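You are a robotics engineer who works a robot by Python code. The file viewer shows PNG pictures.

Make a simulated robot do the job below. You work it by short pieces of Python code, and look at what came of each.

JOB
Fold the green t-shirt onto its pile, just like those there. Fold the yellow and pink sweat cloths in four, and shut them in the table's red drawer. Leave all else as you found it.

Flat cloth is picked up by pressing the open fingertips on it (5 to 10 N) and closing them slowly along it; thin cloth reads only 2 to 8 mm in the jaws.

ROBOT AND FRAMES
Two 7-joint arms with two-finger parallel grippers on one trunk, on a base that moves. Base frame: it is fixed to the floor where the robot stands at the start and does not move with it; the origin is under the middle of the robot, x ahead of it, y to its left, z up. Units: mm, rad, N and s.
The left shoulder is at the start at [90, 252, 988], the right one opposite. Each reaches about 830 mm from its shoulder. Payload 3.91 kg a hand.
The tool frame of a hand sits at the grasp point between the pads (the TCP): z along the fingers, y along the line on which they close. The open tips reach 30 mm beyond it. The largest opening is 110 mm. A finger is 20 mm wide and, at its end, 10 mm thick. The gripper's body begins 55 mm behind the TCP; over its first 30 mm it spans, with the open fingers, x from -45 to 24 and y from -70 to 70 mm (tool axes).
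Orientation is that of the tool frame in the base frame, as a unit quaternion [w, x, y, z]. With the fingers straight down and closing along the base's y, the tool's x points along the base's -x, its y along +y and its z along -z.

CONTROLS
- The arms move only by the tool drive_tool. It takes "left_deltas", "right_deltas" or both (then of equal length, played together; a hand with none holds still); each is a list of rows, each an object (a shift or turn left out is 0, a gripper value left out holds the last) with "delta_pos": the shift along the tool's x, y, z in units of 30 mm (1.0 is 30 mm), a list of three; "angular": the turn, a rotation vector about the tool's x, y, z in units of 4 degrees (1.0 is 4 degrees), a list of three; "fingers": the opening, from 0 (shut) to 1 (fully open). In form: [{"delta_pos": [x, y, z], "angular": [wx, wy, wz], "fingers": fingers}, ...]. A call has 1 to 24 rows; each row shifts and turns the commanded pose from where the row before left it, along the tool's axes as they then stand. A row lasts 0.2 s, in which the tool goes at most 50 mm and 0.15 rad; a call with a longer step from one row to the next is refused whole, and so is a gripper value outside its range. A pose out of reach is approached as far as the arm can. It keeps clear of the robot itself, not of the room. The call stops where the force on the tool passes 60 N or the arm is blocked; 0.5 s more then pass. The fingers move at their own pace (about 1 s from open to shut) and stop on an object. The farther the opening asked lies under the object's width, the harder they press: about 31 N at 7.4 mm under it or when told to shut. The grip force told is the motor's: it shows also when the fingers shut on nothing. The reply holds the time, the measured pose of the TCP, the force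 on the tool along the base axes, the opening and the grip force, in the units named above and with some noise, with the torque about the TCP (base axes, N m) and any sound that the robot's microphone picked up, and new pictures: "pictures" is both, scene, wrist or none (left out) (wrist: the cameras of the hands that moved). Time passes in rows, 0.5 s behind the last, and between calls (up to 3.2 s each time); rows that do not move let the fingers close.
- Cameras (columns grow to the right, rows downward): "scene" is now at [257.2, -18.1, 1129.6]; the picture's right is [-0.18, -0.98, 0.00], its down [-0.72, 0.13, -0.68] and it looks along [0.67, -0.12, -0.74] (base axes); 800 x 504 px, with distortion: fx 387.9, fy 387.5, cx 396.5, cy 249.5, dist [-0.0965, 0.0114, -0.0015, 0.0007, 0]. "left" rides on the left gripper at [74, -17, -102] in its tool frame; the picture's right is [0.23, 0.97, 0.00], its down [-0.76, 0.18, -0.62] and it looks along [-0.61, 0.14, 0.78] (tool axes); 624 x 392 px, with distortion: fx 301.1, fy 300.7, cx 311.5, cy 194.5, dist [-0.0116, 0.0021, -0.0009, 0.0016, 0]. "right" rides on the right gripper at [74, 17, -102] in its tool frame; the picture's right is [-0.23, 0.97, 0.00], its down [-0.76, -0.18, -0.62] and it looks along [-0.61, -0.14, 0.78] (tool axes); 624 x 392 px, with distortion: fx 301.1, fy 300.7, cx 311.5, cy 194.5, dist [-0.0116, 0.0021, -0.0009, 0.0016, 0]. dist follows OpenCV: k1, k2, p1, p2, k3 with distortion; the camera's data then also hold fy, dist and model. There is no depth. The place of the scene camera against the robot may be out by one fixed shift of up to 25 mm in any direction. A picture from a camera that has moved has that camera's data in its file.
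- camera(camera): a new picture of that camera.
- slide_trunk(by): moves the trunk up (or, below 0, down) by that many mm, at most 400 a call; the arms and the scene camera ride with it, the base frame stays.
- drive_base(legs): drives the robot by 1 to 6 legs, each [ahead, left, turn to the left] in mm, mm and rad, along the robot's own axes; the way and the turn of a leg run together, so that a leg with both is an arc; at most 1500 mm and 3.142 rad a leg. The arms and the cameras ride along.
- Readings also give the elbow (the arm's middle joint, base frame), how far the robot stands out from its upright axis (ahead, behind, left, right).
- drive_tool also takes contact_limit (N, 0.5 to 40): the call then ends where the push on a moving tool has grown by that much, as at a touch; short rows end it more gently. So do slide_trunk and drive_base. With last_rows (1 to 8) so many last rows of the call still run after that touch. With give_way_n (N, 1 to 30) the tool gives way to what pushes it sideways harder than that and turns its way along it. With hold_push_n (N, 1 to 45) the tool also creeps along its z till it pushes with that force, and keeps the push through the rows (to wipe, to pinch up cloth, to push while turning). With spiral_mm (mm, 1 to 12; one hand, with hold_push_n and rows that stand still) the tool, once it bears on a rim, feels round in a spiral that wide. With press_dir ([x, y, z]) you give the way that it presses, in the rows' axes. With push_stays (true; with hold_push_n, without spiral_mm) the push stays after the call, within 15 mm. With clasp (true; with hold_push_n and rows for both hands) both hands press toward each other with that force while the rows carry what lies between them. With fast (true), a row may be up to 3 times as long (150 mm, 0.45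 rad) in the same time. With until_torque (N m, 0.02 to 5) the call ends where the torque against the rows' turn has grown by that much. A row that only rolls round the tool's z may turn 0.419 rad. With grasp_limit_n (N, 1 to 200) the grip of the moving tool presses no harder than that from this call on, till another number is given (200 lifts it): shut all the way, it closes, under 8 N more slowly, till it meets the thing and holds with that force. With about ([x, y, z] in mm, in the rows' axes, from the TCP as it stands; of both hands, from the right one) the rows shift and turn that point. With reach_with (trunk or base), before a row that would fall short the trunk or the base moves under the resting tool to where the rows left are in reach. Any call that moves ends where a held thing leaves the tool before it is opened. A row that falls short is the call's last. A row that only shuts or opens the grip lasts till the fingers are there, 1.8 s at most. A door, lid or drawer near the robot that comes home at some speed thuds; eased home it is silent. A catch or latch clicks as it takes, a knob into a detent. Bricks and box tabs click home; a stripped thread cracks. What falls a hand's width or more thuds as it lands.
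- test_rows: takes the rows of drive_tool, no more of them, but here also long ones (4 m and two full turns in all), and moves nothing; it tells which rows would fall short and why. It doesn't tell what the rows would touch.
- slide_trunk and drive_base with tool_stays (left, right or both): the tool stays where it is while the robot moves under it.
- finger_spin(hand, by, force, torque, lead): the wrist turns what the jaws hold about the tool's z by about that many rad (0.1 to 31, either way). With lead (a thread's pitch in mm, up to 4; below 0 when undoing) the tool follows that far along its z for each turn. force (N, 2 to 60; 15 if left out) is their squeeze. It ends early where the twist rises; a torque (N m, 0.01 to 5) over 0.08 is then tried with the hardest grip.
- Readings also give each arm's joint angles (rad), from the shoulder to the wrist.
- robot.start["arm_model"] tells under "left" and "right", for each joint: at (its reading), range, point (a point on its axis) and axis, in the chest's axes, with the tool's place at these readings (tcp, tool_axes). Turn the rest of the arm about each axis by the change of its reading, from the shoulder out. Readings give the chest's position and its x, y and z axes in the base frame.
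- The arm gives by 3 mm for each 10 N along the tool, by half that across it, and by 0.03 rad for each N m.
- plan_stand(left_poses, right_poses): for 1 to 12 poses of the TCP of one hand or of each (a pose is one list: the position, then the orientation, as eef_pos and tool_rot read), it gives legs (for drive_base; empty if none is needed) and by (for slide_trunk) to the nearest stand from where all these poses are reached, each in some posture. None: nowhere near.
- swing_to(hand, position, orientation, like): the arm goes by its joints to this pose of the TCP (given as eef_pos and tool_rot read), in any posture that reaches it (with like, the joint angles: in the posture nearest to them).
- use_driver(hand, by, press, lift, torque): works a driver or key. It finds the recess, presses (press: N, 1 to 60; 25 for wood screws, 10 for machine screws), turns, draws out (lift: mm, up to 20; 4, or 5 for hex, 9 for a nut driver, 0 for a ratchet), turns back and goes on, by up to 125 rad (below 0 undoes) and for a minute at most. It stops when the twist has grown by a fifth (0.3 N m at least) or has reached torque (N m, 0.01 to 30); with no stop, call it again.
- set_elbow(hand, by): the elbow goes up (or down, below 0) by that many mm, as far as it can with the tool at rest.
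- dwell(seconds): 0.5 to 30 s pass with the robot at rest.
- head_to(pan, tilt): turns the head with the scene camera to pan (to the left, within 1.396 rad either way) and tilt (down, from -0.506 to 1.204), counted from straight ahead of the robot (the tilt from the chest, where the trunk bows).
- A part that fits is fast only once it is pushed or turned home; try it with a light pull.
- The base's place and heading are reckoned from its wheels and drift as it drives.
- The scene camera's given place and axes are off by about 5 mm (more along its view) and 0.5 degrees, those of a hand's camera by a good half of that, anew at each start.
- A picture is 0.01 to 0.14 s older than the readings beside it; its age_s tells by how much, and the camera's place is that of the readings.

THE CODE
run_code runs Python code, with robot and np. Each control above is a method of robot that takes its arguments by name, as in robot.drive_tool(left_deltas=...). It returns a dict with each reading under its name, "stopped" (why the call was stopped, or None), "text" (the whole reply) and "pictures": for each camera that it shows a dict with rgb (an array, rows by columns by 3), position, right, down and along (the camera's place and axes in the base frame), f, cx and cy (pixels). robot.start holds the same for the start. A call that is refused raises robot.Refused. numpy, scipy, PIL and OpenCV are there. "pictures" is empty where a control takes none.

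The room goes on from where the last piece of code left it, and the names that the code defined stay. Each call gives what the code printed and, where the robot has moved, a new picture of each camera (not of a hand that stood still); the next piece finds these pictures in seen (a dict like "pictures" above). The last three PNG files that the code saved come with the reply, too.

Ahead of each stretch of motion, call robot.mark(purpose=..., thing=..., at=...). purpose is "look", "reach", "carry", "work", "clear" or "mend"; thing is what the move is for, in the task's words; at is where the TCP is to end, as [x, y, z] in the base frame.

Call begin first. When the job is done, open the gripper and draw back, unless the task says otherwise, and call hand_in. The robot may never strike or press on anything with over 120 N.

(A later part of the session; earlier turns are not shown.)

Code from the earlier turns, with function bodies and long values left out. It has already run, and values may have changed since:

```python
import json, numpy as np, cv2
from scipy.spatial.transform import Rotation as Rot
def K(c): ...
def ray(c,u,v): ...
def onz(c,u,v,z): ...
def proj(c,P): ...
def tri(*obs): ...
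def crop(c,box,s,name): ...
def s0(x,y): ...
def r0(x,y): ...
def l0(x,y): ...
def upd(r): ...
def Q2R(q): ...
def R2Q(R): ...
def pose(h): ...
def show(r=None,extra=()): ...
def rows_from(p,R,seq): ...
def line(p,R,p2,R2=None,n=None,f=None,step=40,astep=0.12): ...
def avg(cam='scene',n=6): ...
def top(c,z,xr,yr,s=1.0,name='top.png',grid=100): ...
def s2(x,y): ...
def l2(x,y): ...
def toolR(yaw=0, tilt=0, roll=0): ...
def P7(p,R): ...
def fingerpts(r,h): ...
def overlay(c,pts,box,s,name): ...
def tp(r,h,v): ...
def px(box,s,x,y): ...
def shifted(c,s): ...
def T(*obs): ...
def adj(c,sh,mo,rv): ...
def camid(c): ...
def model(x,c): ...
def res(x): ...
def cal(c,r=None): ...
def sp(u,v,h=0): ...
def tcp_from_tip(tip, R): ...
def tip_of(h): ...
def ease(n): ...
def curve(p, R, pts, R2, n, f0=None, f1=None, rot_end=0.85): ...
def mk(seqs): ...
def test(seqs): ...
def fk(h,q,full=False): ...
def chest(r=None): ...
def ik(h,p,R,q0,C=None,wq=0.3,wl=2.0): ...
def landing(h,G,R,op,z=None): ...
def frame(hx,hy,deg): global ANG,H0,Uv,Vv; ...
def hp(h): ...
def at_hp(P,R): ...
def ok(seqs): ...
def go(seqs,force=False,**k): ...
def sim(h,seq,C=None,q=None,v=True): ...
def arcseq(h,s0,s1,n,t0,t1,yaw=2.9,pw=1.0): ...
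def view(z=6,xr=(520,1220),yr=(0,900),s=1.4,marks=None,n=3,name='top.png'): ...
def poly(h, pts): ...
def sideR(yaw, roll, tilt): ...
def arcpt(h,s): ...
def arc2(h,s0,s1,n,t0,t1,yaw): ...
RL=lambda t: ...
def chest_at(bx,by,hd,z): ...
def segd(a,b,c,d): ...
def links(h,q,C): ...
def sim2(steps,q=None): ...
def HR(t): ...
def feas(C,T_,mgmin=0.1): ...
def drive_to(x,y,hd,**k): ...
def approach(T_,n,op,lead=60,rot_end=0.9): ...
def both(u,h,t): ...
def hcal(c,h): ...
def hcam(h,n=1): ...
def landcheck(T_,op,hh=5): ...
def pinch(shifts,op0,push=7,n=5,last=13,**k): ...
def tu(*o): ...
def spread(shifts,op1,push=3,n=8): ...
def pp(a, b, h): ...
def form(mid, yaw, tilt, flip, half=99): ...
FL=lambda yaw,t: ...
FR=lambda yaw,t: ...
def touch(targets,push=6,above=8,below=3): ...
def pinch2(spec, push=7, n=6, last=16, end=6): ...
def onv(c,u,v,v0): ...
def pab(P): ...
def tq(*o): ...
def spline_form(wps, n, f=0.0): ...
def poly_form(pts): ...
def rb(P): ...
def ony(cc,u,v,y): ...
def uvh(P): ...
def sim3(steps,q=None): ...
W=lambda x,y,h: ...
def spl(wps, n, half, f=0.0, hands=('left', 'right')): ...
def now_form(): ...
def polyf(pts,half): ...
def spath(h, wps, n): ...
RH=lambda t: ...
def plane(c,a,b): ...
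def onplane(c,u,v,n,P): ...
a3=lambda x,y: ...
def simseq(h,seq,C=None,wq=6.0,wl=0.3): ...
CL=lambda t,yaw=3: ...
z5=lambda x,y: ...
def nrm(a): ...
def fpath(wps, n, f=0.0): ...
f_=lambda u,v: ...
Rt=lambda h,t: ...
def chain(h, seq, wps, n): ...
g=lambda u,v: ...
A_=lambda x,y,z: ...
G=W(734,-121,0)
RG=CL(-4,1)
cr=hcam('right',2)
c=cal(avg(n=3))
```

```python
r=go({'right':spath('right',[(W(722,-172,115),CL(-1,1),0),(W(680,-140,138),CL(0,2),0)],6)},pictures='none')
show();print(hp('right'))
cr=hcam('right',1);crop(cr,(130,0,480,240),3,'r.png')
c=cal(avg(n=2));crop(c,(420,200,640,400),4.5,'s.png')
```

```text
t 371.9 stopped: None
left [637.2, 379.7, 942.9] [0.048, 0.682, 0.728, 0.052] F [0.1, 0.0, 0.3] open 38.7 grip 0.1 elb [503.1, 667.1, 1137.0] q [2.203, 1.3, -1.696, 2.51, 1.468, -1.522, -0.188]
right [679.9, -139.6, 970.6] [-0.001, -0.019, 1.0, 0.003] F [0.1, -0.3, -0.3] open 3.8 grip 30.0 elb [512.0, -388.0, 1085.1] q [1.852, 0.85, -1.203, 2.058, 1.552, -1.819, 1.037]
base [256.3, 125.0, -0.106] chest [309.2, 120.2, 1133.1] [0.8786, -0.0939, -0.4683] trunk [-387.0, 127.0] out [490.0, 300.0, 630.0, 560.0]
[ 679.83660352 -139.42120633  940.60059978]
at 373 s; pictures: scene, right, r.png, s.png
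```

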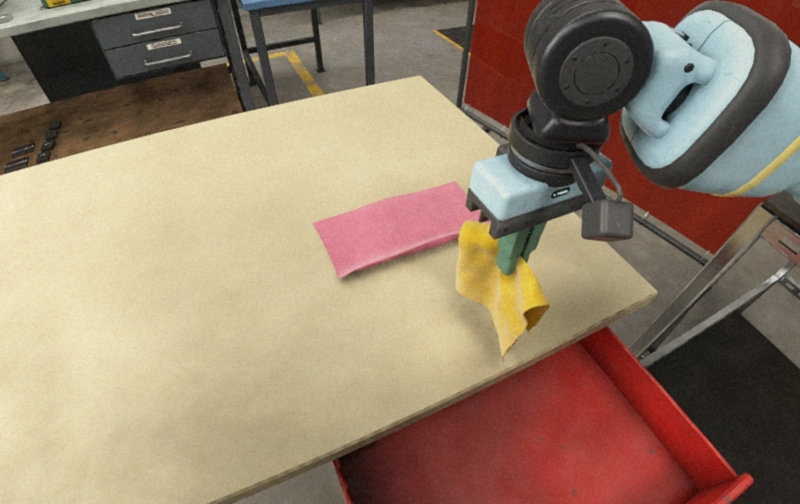

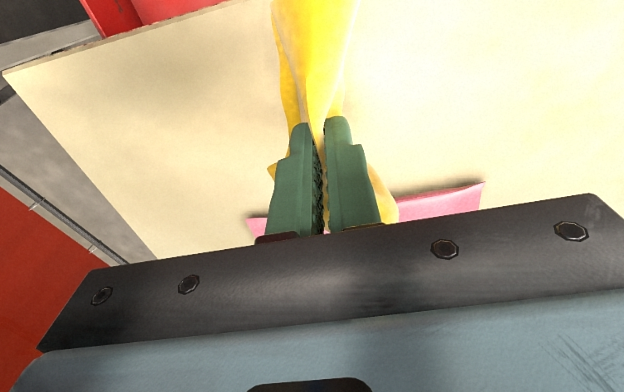

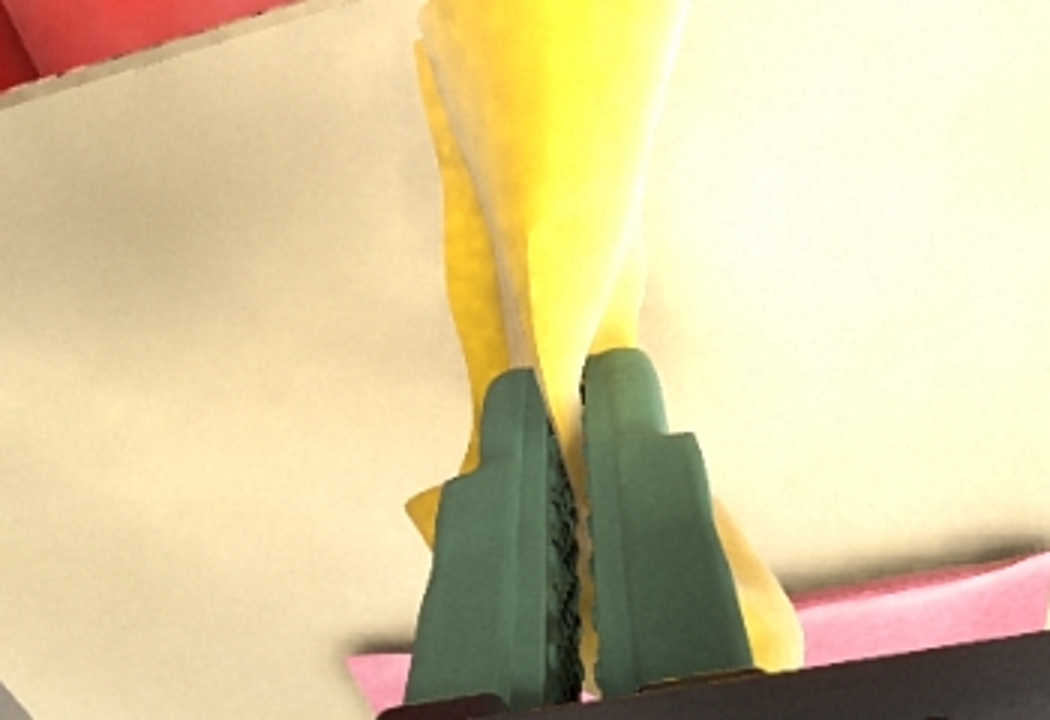

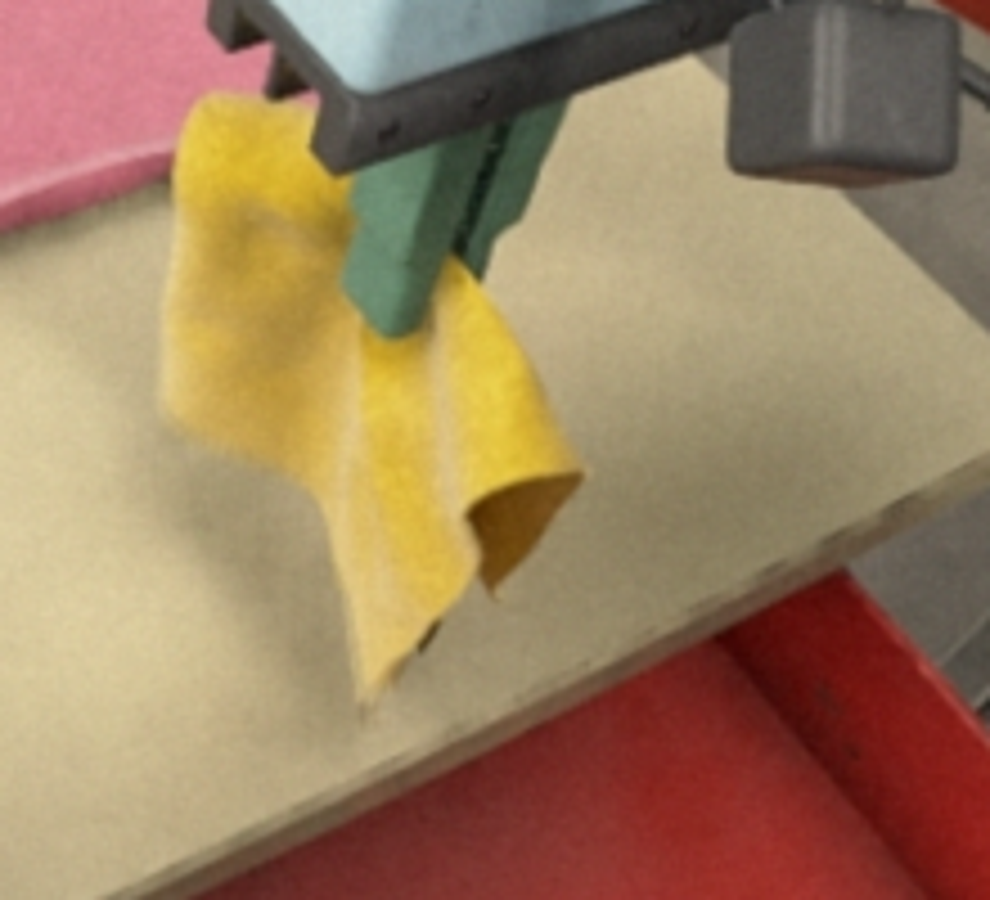

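```python
s=spath('right',[(W(610,-45,138),CL(2,3),0),(W(535,35,118),CL(3,3),0),(A_(523,58,850),CL(5,3),0),(A_(522,57,800),CL(9,3),0),(A_(523,28,774),CL(16,3),0),(A_(524,-8,742),CL(25,3),0)],20)
if ok({'right':s}):
    r=go({'right':s},pictures='none',force=True)
    show();print(hp('right'))
    cr=hcam('right',1);crop(cr,(130,0,560,260),2.5,'r.png')
```

```text
t 377.6 stopped: None
left [637.1, 379.8, 943.0] [0.048, 0.682, 0.728, 0.052] F [-0.2, -0.1, 0.2] open 38.7 grip 0.1 elb [503.0, 666.9, 1136.0] q [2.206, 1.3, -1.693, 2.51, 1.471, -1.524, -0.188]
right [525.7, -22.0, 767.7] [-0.004, -0.023, 0.977, 0.214] F [0.6, -1.4, 0.9] open 3.8 grip 29.0 elb [456.0, -397.0, 991.0] q [1.443, 0.922, -1.644, 2.382, 1.002, -1.045, 1.326]
base [256.3, 125.0, -0.106] chest [309.5, 120.3, 1132.1] [0.8778, -0.0939, -0.4697] trunk [-387.0, 127.0] out [400.0, 300.0, 630.0, 560.0]
[525.17066053  -9.47173959 740.44633069]
at 378 s; pictures: scene, right, r.png
```

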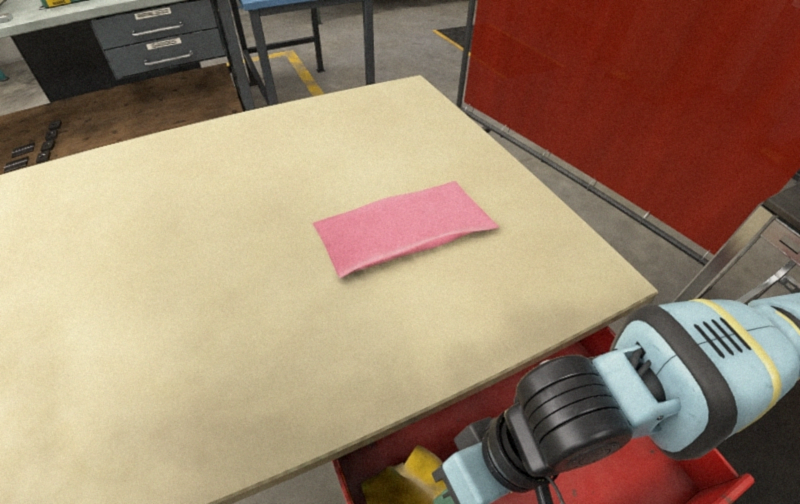

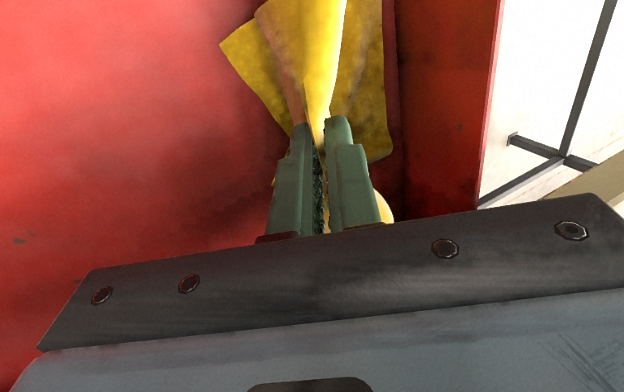

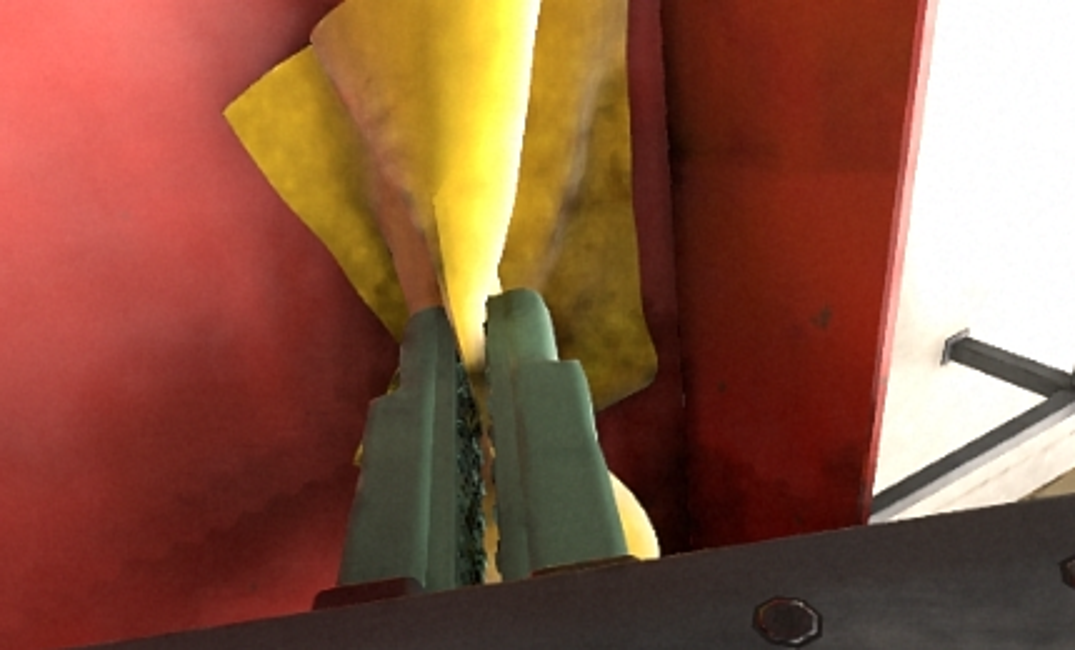

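```python
cr=hcam('right',3);im=np.clip(255*(cr['rgb']/255.)**0.65,0,255).astype(np.uint8);crop(im,(190,0,440,220),4,'r.png')
g=lambda u,v:(130+u/2.5,v/2.5)
for nm,p in[('flap corner',(222,108)),('flap edge',(400,340)),('flap side',(310,45)),('trail far',(655,380)),('trail',(628,50)),('wall foot',(672,150))]:
    print(nm,[onz(cr,*g(*p),z).round() for z in(682,700)])
print(cr['position'])
c=cal(avg(n=3));im=np.clip(255*(c['rgb']/255.)**0.65,0,255).astype(np.uint8);crop(im,(320,400,520,504),5,'s.png')
```

```text
flap corner [array([480., -36., 682.]), array([478., -38., 700.])]
flap edge [array([546., -10., 682.]), array([537., -15., 700.])]
flap side [array([474., -13., 682.]), array([472., -18., 700.])]
trail far [array([593.,  73., 682.]), array([579.,  60., 700.])]
trail [array([493.,  67., 682.]), array([489.,  55., 700.])]
wall foot [array([521.,  80., 682.]), array([515.,  67., 700.])]
[456.22254262 -58.28363987 866.52205699]
at 378 s; pictures: r.png, s.png
```

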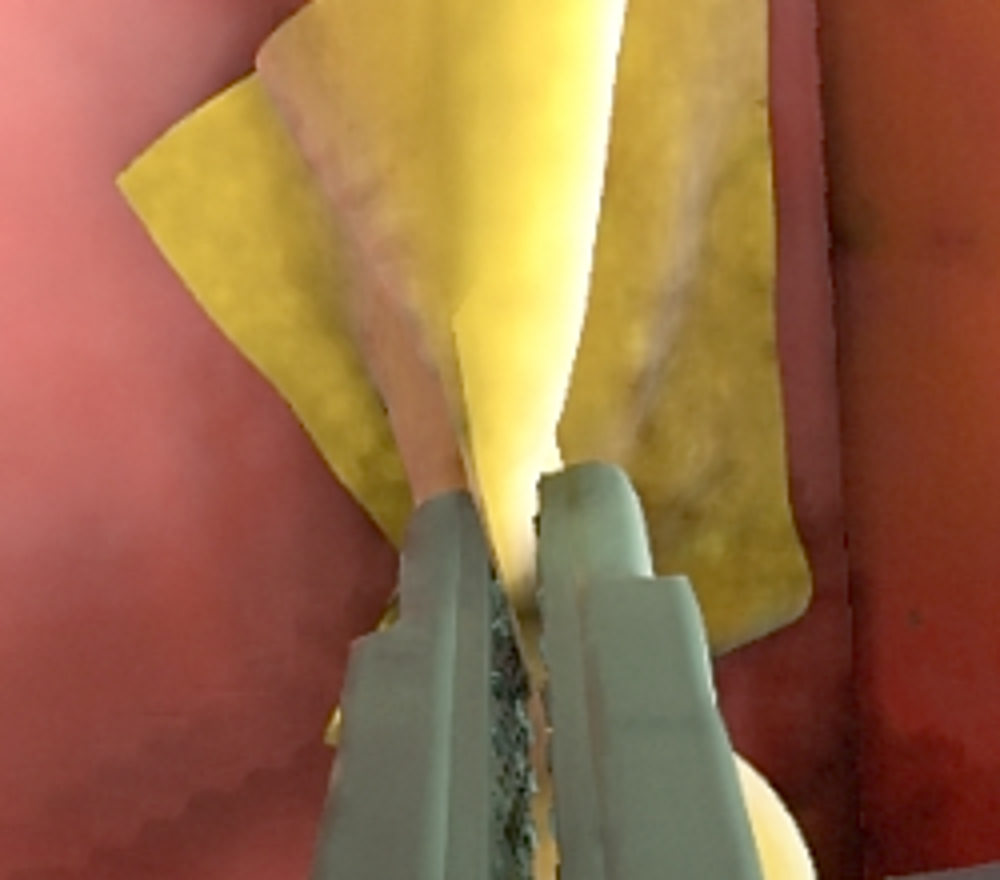

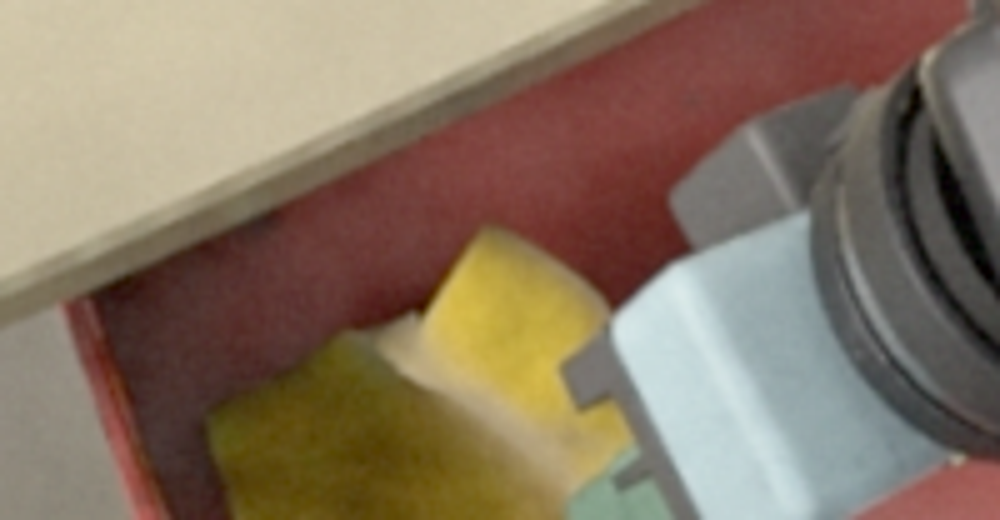

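```python
robot.mark(purpose='mend',thing='yellow sweat cloth',at=[523,48,850])
r=go({'right':spath('right',[(A_(524,20,780),CL(16,3),0),(A_(523,52,820),CL(10,3),0)],6)},pictures='none')
show();print(hp('right'))
cr=hcam('right',3);im=np.clip(255*(cr['rgb']/255.)**0.65,0,255).astype(np.uint8);crop(im,(190,0,440,220),4,'r.png')
c=cal(avg(n=3));im=np.clip(255*(c['rgb']/255.)**0.65,0,255).astype(np.uint8);crop(im,(290,380,490,504),5,'s.png')
cl=hcam('left',2);crop(cl,(0,120,260,300),4,'l.png')
```

```text
t 379.5 stopped: None
left [637.1, 379.7, 943.0] [0.048, 0.682, 0.728, 0.052] F [0.0, -0.1, 0.1] open 38.7 grip 0.1 elb [503.0, 667.1, 1136.8] q [2.204, 1.3, -1.695, 2.51, 1.468, -1.522, -0.188]
right [523.1, 46.8, 850.1] [-0.001, -0.026, 0.996, 0.088] F [-0.1, -0.5, 0.4] open 3.8 grip 29.1 elb [568.8, -290.1, 1002.0] q [1.653, 0.483, -1.56, 2.428, 1.162, -1.548, 1.752]
base [256.3, 125.0, -0.106] chest [309.4, 120.2, 1133.0] [0.8784, -0.094, -0.4685] trunk [-387.0, 127.0] out [420.0, 300.0, 630.0, 440.0]
[522.90304607  52.05502355 820.56449701]
at 381 s; pictures: scene, right, r.png, s.png, l.png
```

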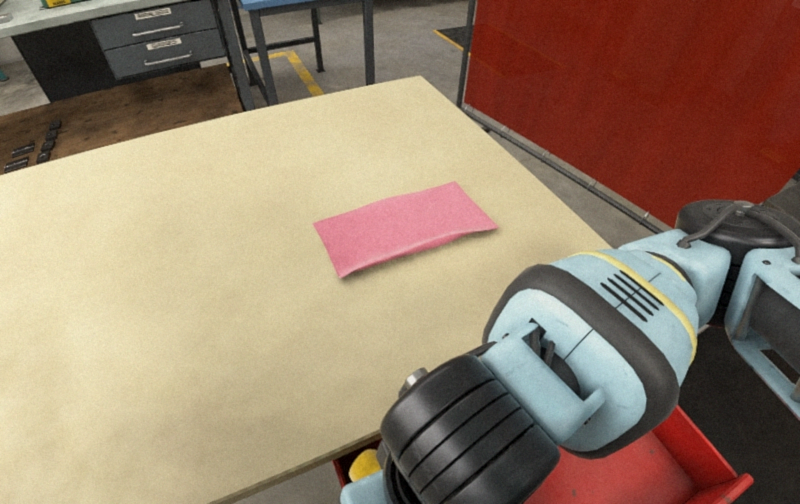

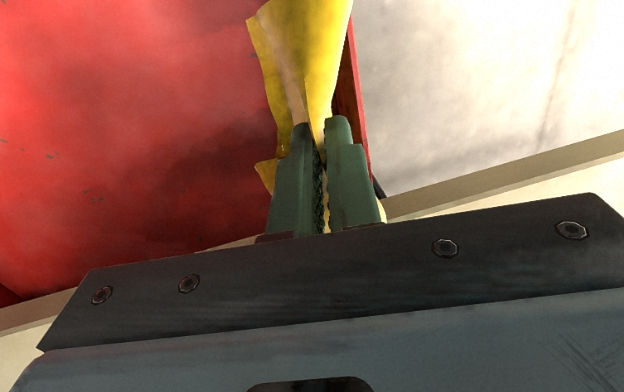

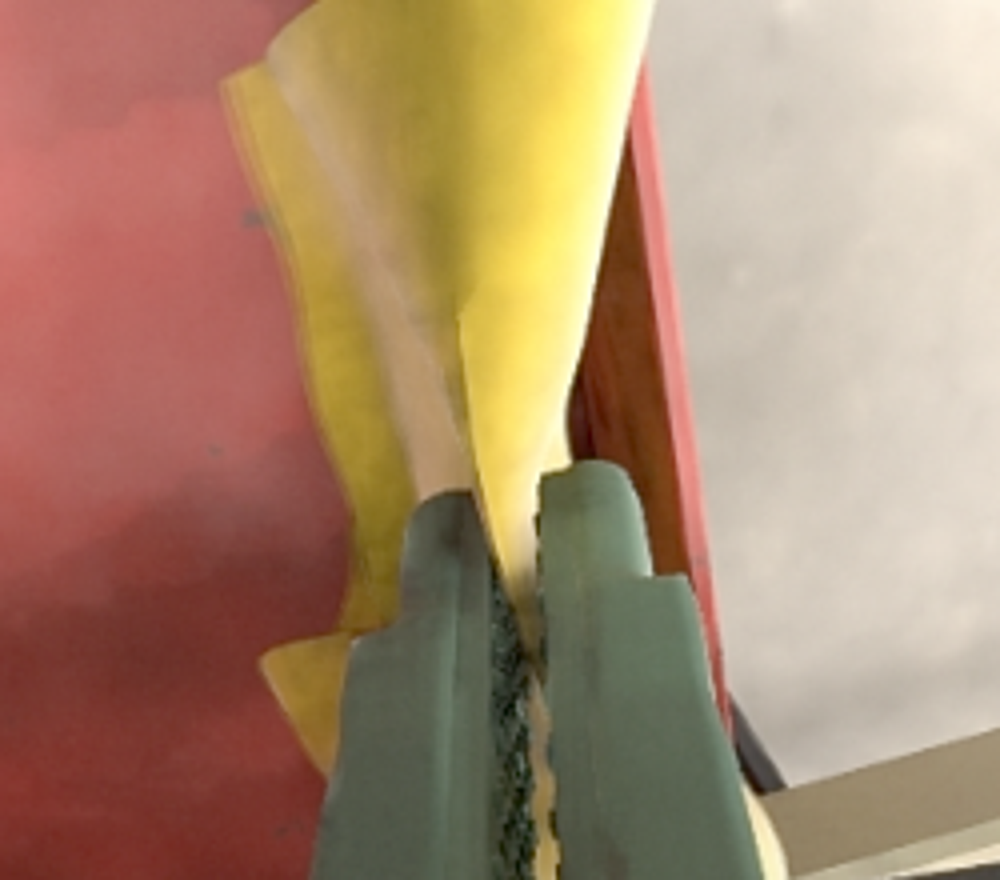

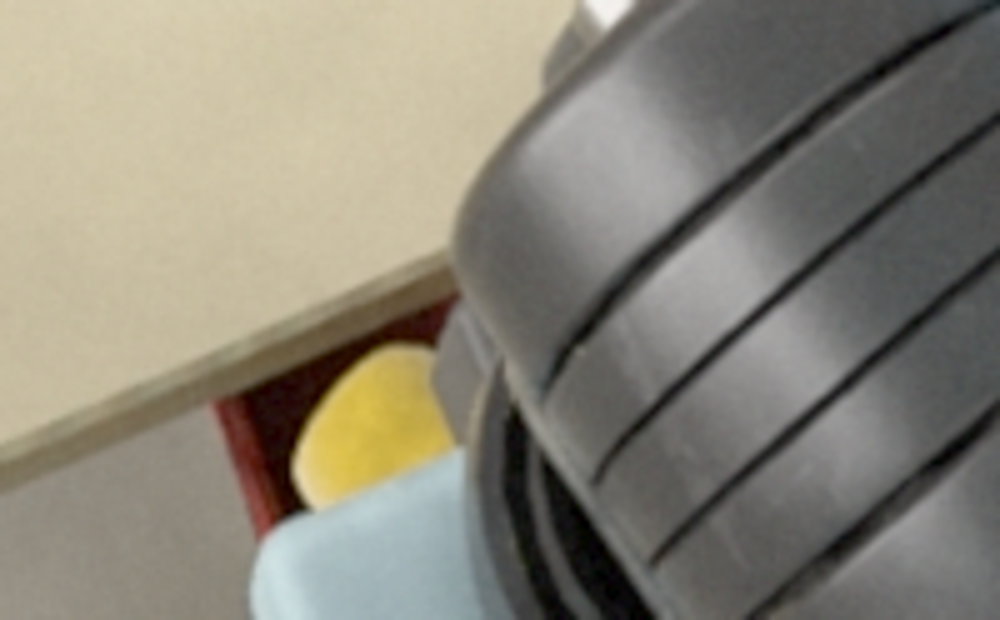

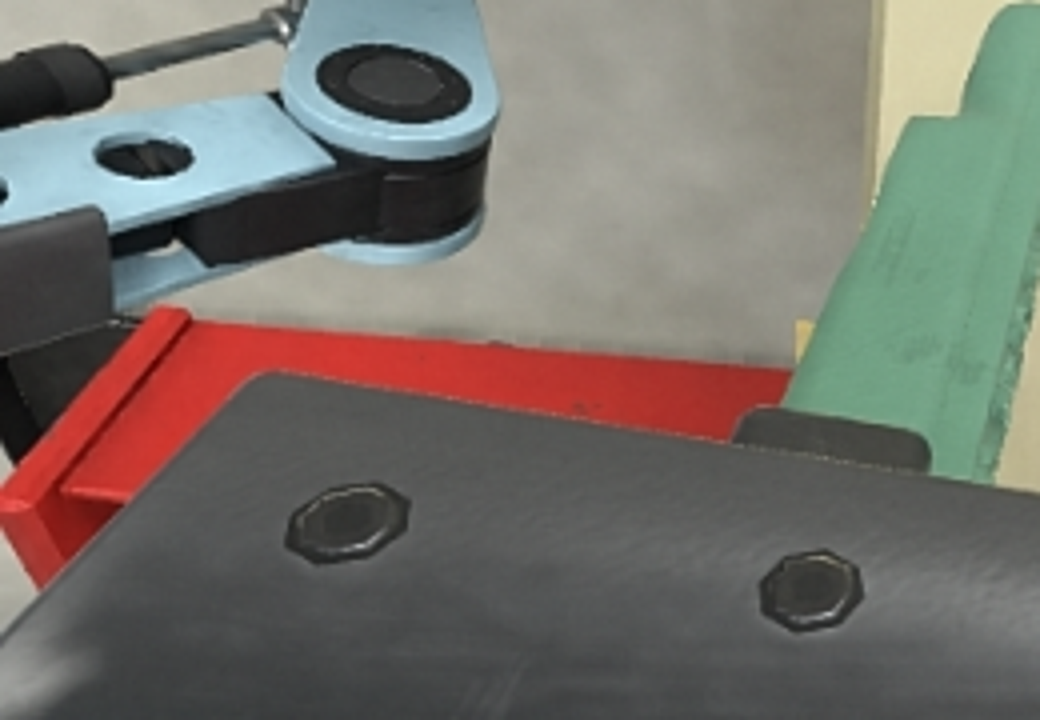

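```python
print([onz(cr,190+222/4,85/4,z).round() for z in(690,705,720)],[onz(cr,190+260/4,662/4,z).round() for z in(700,720,740)])
def CLb(t,b,yaw=3):
    # CL with the fingers also leaned back towards me by b
    return Rot.from_euler('y',b,degrees=True)*CL(t,yaw)
print(CLb(0,10).apply([0,0,1]))
C=chest()
wp=[(A_(535,-20,826),CLb(4,6)),(A_(542,-130,828),CLb(0,7)),(A_(546,-230,826),CLb(-2,4)),(A_(548,-290,815),CLb(-4,1)),(A_(547,-270,798),CLb(-8,2)),(A_(546,-240,778),CLb(-14,3)),(A_(544,-200,738),CLb(-24,1)),(A_(542,-160,697),CLb(-32,0)),
    (A_(542,-140,730),CLb(-28,0)),(A_(550,-115,790),CLb(-15,3)),(A_(580,-90,860),CLb(-5,3))]
q=sim3([(str(P),C,{'right':(P,R)}) for P,R in wp])
s=spath('right',[(P,R,0) for P,R in wp[:4]],12)
s=chain('right',s,[(P,R,0) for P,R in wp[4:8]],12);print(ok({'right':s}))
```

```text
[array([481.,  26., 690.]), array([479.,  27., 705.]), array([478.,  27., 720.])] [array([598.,  -1., 700.]), array([586.,   2., 720.]), array([575.,   5., 740.])]
[-0.17364818  0.         -0.98480775]
[535. -20. 826.] | r err0 mg0.11 q[ 1.7  0.7 -1.6  2.4  1.4 -1.6  1.6] elb[ 543. -344. 1035.]
[ 542. -130.  828.] | r err0 mg0.08 q[ 1.8  1.  -1.6  2.4  1.4 -1.6  1.3] elb[ 463. -419. 1070.]
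[ 546. -230.  826.] | r err0 mg0.11 q[ 1.8  1.3 -1.6  2.4  1.4 -1.5  0.9] elb[ 368. -458. 1095.]
[ 548. -290.  815.] | r err0 mg0.16 q[ 1.8  1.5 -1.6  2.4  1.3 -1.4  0.7] elb[ 319. -465. 1106.]
[ 547. -270.  798.] | r err0 mg0.13 q[ 1.7  1.4 -1.6  2.4  1.2 -1.5  0.9] elb[ 352. -461. 1091.]
[ 546. -240.  778.] | r err0 mg0.12 q[ 1.7  1.2 -1.7  2.4  1.1 -1.6  1.1] elb[ 403. -445. 1067.]
[ 544. -200.  738.] | r err0 mg0.17 q[ 1.6  0.9 -1.8  2.3  0.9 -1.8  1.4] elb[ 473. -400. 1022.]
[ 542. -160.  697.] | r err0 mg0.15 q[ 1.6  0.6 -2.   2.2  0.8 -1.9  1.6] elb[ 526. -335.  985.]
[ 542. -140.  730.] | r err0 mg0.18 q[ 1.7  0.6 -2.   2.3  1.  -1.8  1.6] elb[ 543. -333. 1012.]
[ 550. -115.  790.] | r err0 mg0.13 q[ 1.8  0.7 -1.8  2.4  1.2 -1.7  1.5] elb[ 535. -361. 1059.]
[580. -90. 860.] | r err0 mg0.15 q[ 2.   0.8 -1.7  2.4  1.5 -1.6  1.4] elb[ 531. -373. 1102.]
True
at 381 s; pictures: scene
```

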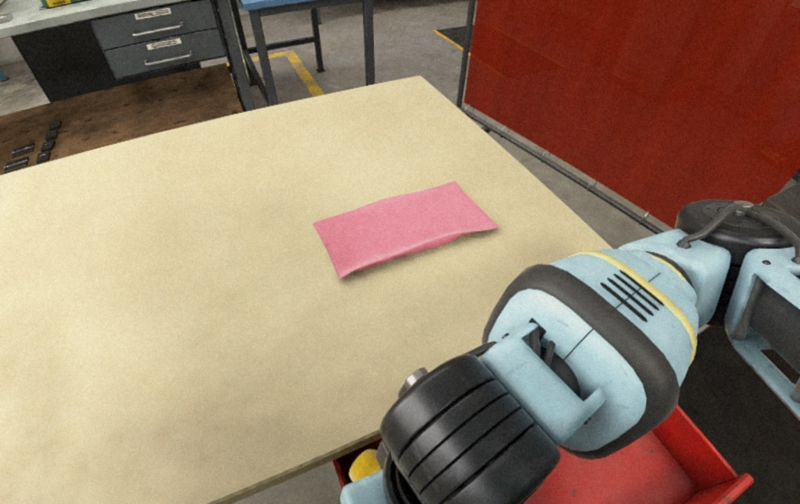

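```python
robot.mark(purpose='carry',thing='yellow sweat cloth',at=[542,-140,722])
wp[3]=(A_(547,-284,818),CLb(-4,1));wp[4]=(A_(547,-262,799),CLb(-8,2));wp[5]=(A_(546,-230,779),CLb(-14,3))
s=spath('right',[(P,R,0) for P,R in wp[:4]],13)
s=chain('right',s,[(P,R,0) for P,R in wp[4:6]]+[(A_(545,-205,755),CLb(-20,2),0)],8)
r=go({'right':s},pictures='none')
show();print(hp('right'))
cr=hcam('right',2);im=np.clip(255*(cr['rgb']/255.)**0.65,0,255).astype(np.uint8);crop(im,(150,0,480,240),3.2,'r.png')
```

```text
t 385.3 stopped: None
left [637.2, 379.7, 943.0] [0.048, 0.682, 0.728, 0.052] F [-0.2, 0.0, 0.0] open 38.7 grip 0.1 elb [503.0, 667.1, 1135.9] q [2.206, 1.3, -1.693, 2.51, 1.471, -1.524, -0.188]
right [546.0, -194.1, 783.1] [-0.015, -0.029, 0.985, -0.172] F [-0.3, 0.4, -0.2] open 3.6 grip 28.8 elb [451.9, -415.1, 1029.1] q [1.599, 1.004, -1.7, 2.372, 0.956, -1.742, 1.265]
base [256.3, 125.0, -0.106] chest [309.6, 120.2, 1132.1] [0.878, -0.0939, -0.4693] trunk [-387.0, 127.0] out [400.0, 300.0, 630.0, 580.0]
[ 545.41329337 -204.28239041  754.8869764 ]
at 386 s; pictures: scene, right, r.png
```

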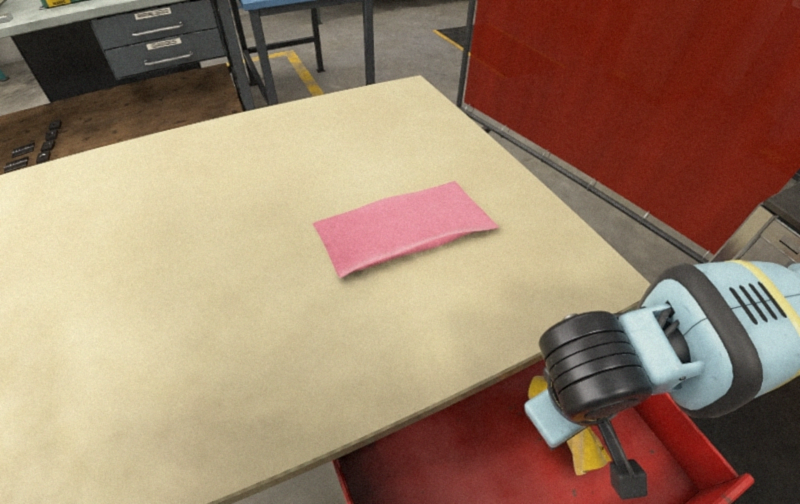

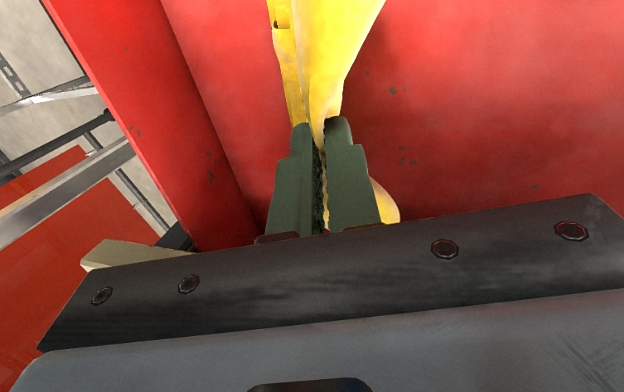

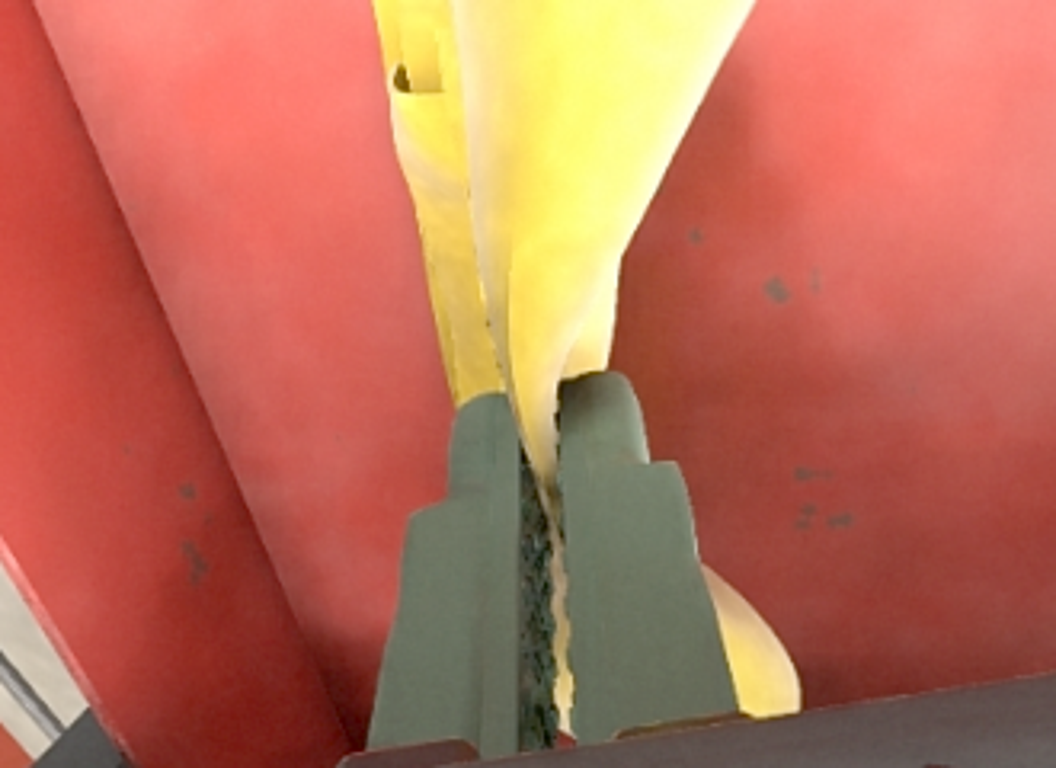

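```python
R=CLb(-32,0);P=A_(542,-158,697)
s=spath('right',[(A_(544,-180,725),CLb(-27,1),0),(P,R,0)],5)
z=R.apply([0,0,1]);y=R.apply([0,1,0]);y=y*np.sign(y[2])
s+=[(at_hp(P+y*(o-4)/2,R),R,o/110) for o in(13,22,30)]
r=go({'right':s},pictures='none')
robot.mark(purpose='clear',thing='yellow sweat cloth',at=[545,-85,770])
r=go({'right':spath('right',[(A_(542,-140,706),CLb(-24,0),30/110),(A_(542,-108,706),CLb(-14,0),30/110),(A_(545,-85,740),CLb(-10,1),30/110)],7)},pictures='none')
show();print(hp('right'))
cr=hcam('right',2);im=np.clip(255*(cr['rgb']/255.)**0.8,0,255).astype(np.uint8);crop(im,(20,0,400,260),2.8,'r.png')
```

```text
t 389.3 stopped: None
left [637.2, 379.8, 942.9] [0.048, 0.682, 0.728, 0.052] F [-0.2, -0.3, 0.2] open 38.7 grip 0.0 elb [502.9, 666.9, 1136.8] q [2.203, 1.3, -1.696, 2.51, 1.466, -1.52, -0.188]
right [544.8, -79.8, 770.8] [-0.005, -0.025, 0.996, -0.086] F [-0.2, 0.1, -0.1] open 29.8 grip 0.0 elb [525.0, -351.0, 1009.1] q [1.644, 0.705, -1.784, 2.332, 1.016, -1.63, 1.536]
base [256.3, 125.0, -0.106] chest [309.4, 120.2, 1133.0] [0.8787, -0.0941, -0.468] trunk [-387.0, 127.0] out [400.0, 300.0, 630.0, 510.0]
[544.63021053 -84.94654091 741.2452324 ]
at 389 s; pictures: scene, right, r.png
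```

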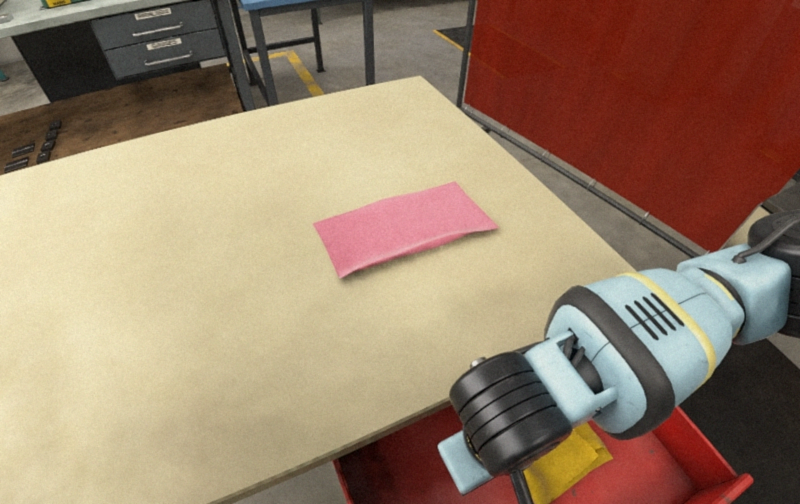

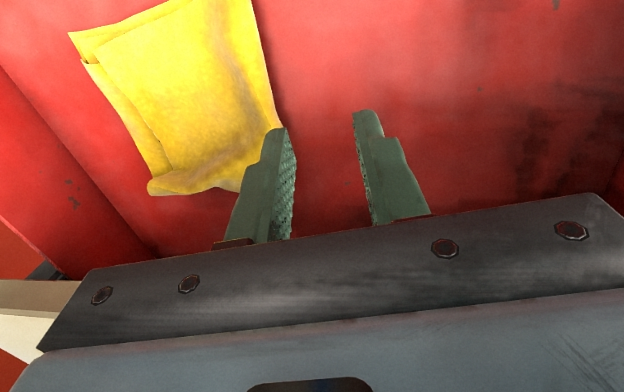

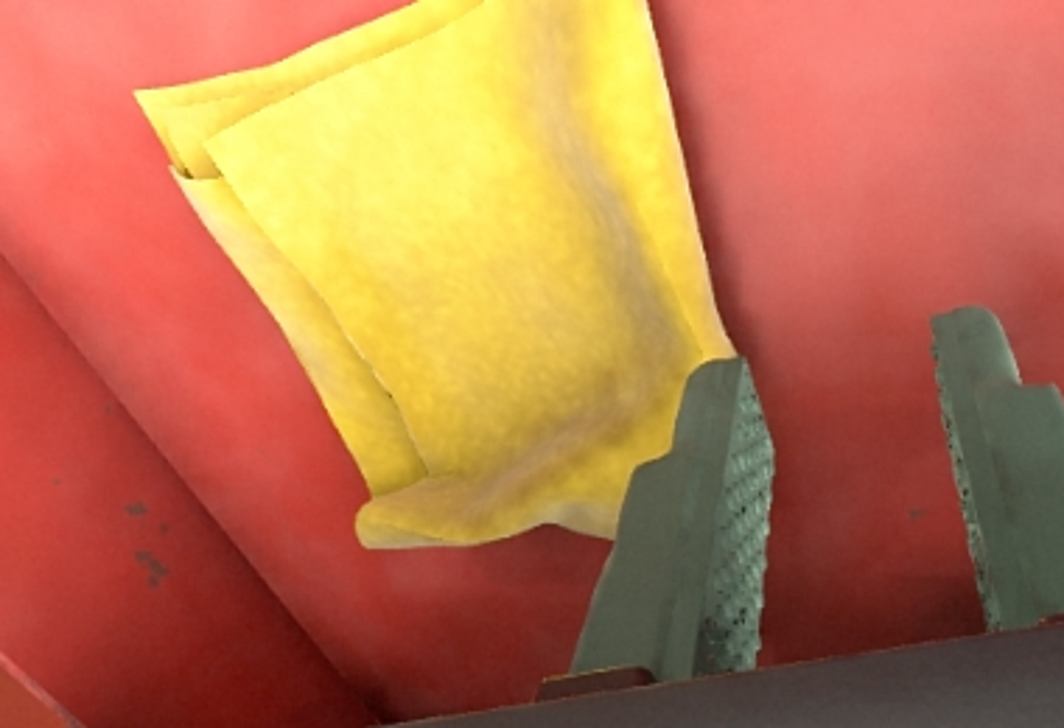

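```python
G=W(897,2,0);RG=CL(-1.5,3)
C=chest()
q=sim3([(n,C,{'right':t}) for n,t in[('up',(A_(565,-70,860),CLb(-5,3))),('mid',(W(720,-35,80),CL(-2,3))),('above',(G+[0,0,35],RG)),('pinch',(G,RG)),('top',(W(900,-105,85),CL(20,3))),('end',(W(906,-212,15),CL(46,3)))]])
s=spath('right',[(A_(548,-80,810),CLb(-7,4),36/110),(A_(590,-65,868),CLb(-4,2),42/110),(W(730,-32,78),CL(-2,3),50/110),(W(860,-4,62),RG,54/110),(G+[0,0,36],RG,54/110)],17)
print(ok({'right':s+line(s[-1][0],RG,at_hp(G,RG),RG,n=2)}))
```

```text
up | r err0 mg0.12 q[ 1.9  0.7 -1.6  2.4  1.5 -1.7  1.5] elb[ 543. -358. 1084.]
mid | r err0 mg0.41 q[ 2.   0.5 -1.6  1.9  1.5 -1.6  1.2] elb[ 585. -305. 1107.]
above | r err0 mg0.43 q[ 2.   0.  -1.6  0.8  1.5 -1.5  0.6] elb[ 632. -148. 1088.]
pinch | r err0 mg0.41 q[ 1.9  0.  -1.6  0.7  1.5 -1.4  0.6] elb[ 630. -140. 1069.]
top | r err0 mg0.51 q[ 1.9  0.4 -1.4  0.9  1.7 -1.5  0.3] elb[ 606. -262. 1089.]
end | r err24 mg0.15 q[ 1.8  0.3 -1.1  0.2  1.9 -1.6 -0.4] elb[ 604. -250. 1048.]
True
at 389 s; pictures: scene
```

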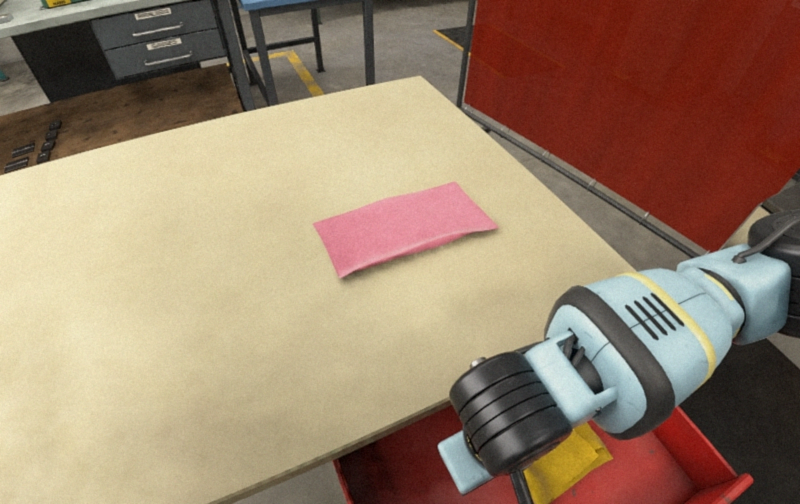

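```python
robot.mark(purpose='reach',thing='pink sweat cloth',at=at_hp(G,RG).round().tolist())
r=go({'right':s},pictures='none');show()
landcheck({'right':(G,RG)},54,3)
c=cal(avg(n=4));im=np.clip(255*(c['rgb']/255.)**0.85,0,255).astype(np.uint8);crop(im,(460,360,680,504),4.5,'s.png')
top(c,688,(420,660),(-350,-90),3.5,'top.png',50)
```

```text
t 393.2 stopped: None
left [637.1, 379.7, 943.0] [0.048, 0.682, 0.728, 0.052] F [-0.2, -0.1, 0.2] open 38.7 grip 0.0 elb [503.9, 667.1, 1136.0] q [2.206, 1.3, -1.693, 2.51, 1.471, -1.524, -0.188]
right [897.1, 4.9, 868.1] [-0.003, -0.028, 1.0, -0.013] F [-0.2, -0.2, 0.2] open 53.6 grip 0.1 elb [631.1, -144.1, 1079.0] q [1.92, 0.021, -1.496, 0.75, 1.405, -1.538, 0.567]
base [256.3, 125.0, -0.106] chest [309.3, 120.1, 1132.0] [0.8779, -0.0939, -0.4695] trunk [-387.0, 127.0] out [700.0, 300.0, 630.0, 310.0]
at 393 s; pictures: scene, right, a.png, s.png, top.png
```

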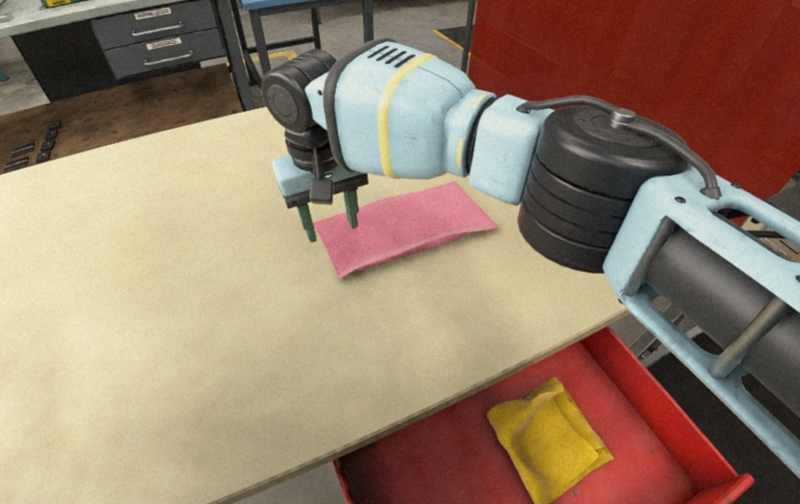

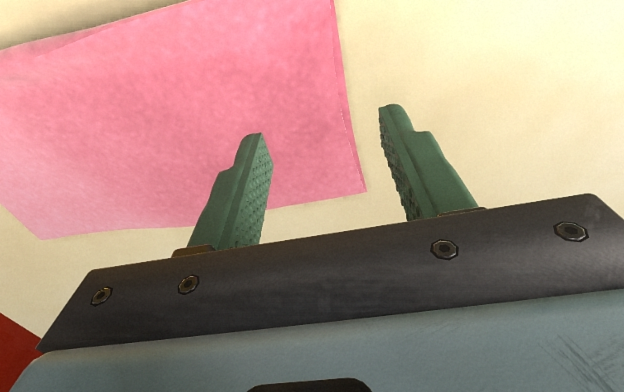

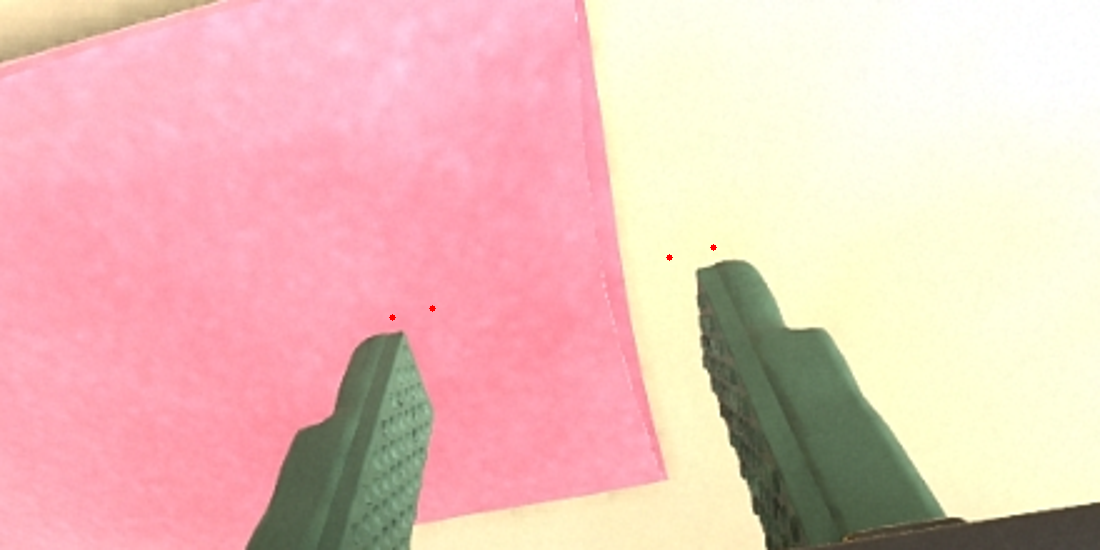

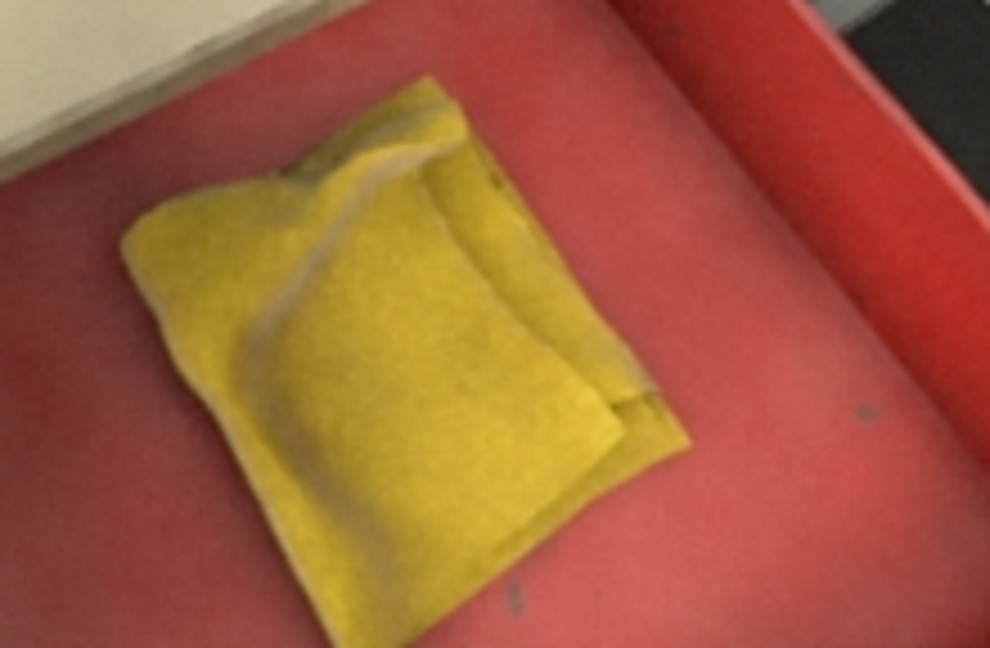

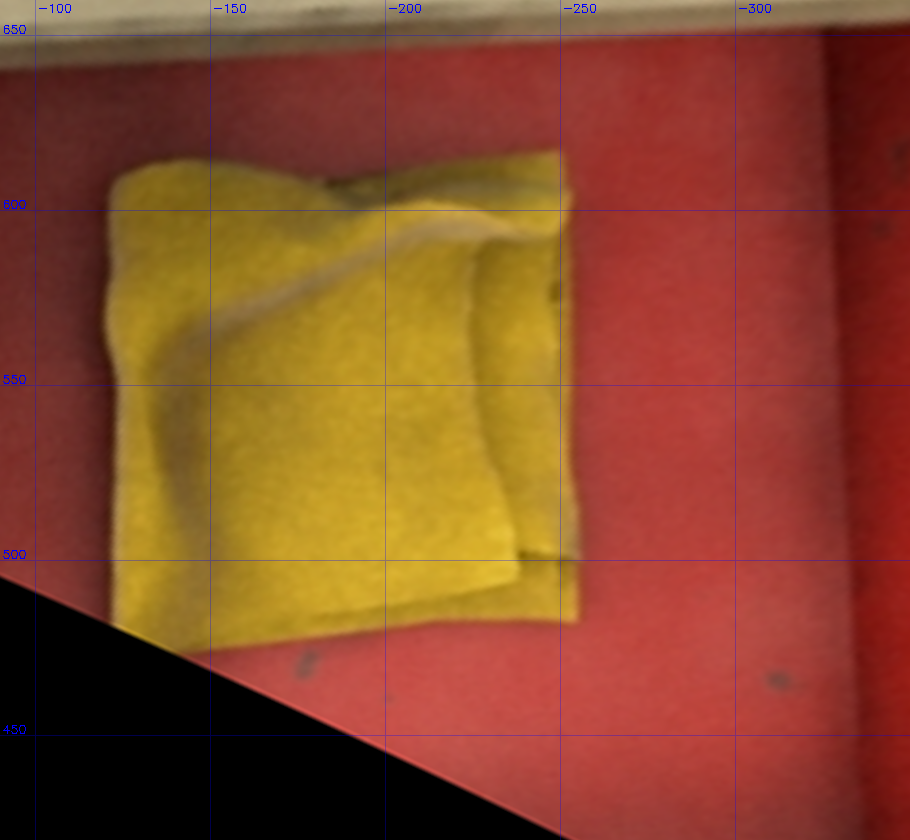

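```python
r=touch({'right':(G+[0,0,2],RG)},push=8,above=9,below=3)
r=pinch2({'right':(-nrm(93),CL(-2,3))},push=8,n=8,last=15,end=8)
show();print(hp('right'))
cr=hcam('right',2);crop(cr,(130,0,480,240),3,'r.png')
c=cal(avg(n=3));crop(c,(290,160,470,320),5.5,'s.png')
```

```text
{'right': (array([896.9,   2.1,   0.7]), [-1.0, 0.0, 8.0])}
t 399.5 stopped: None
left [636.7, 380.0, 943.1] [0.048, 0.682, 0.728, 0.052] F [0.0, 0.0, 0.1] open 38.7 grip 0.2 elb [502.9, 667.1, 1136.2] q [2.206, 1.3, -1.693, 2.51, 1.471, -1.524, -0.188]
right [898.1, -19.1, 834.4] [0.0, -0.026, 1.0, -0.017] F [-0.2, 1.5, 7.1] open 9.2 grip 31.0 elb [628.1, -157.0, 1059.8] q [1.862, 0.059, -1.492, 0.749, 1.36, -1.489, 0.534]
base [256.3, 125.0, -0.106] chest [309.0, 120.5, 1131.9] [0.8781, -0.094, -0.4691] trunk [-387.0, 128.0] out [700.0, 300.0, 630.0, 310.0]
[898.12649443 -20.11901665 804.41732328]
at 400 s; pictures: scene, right, r.png, s.png
```

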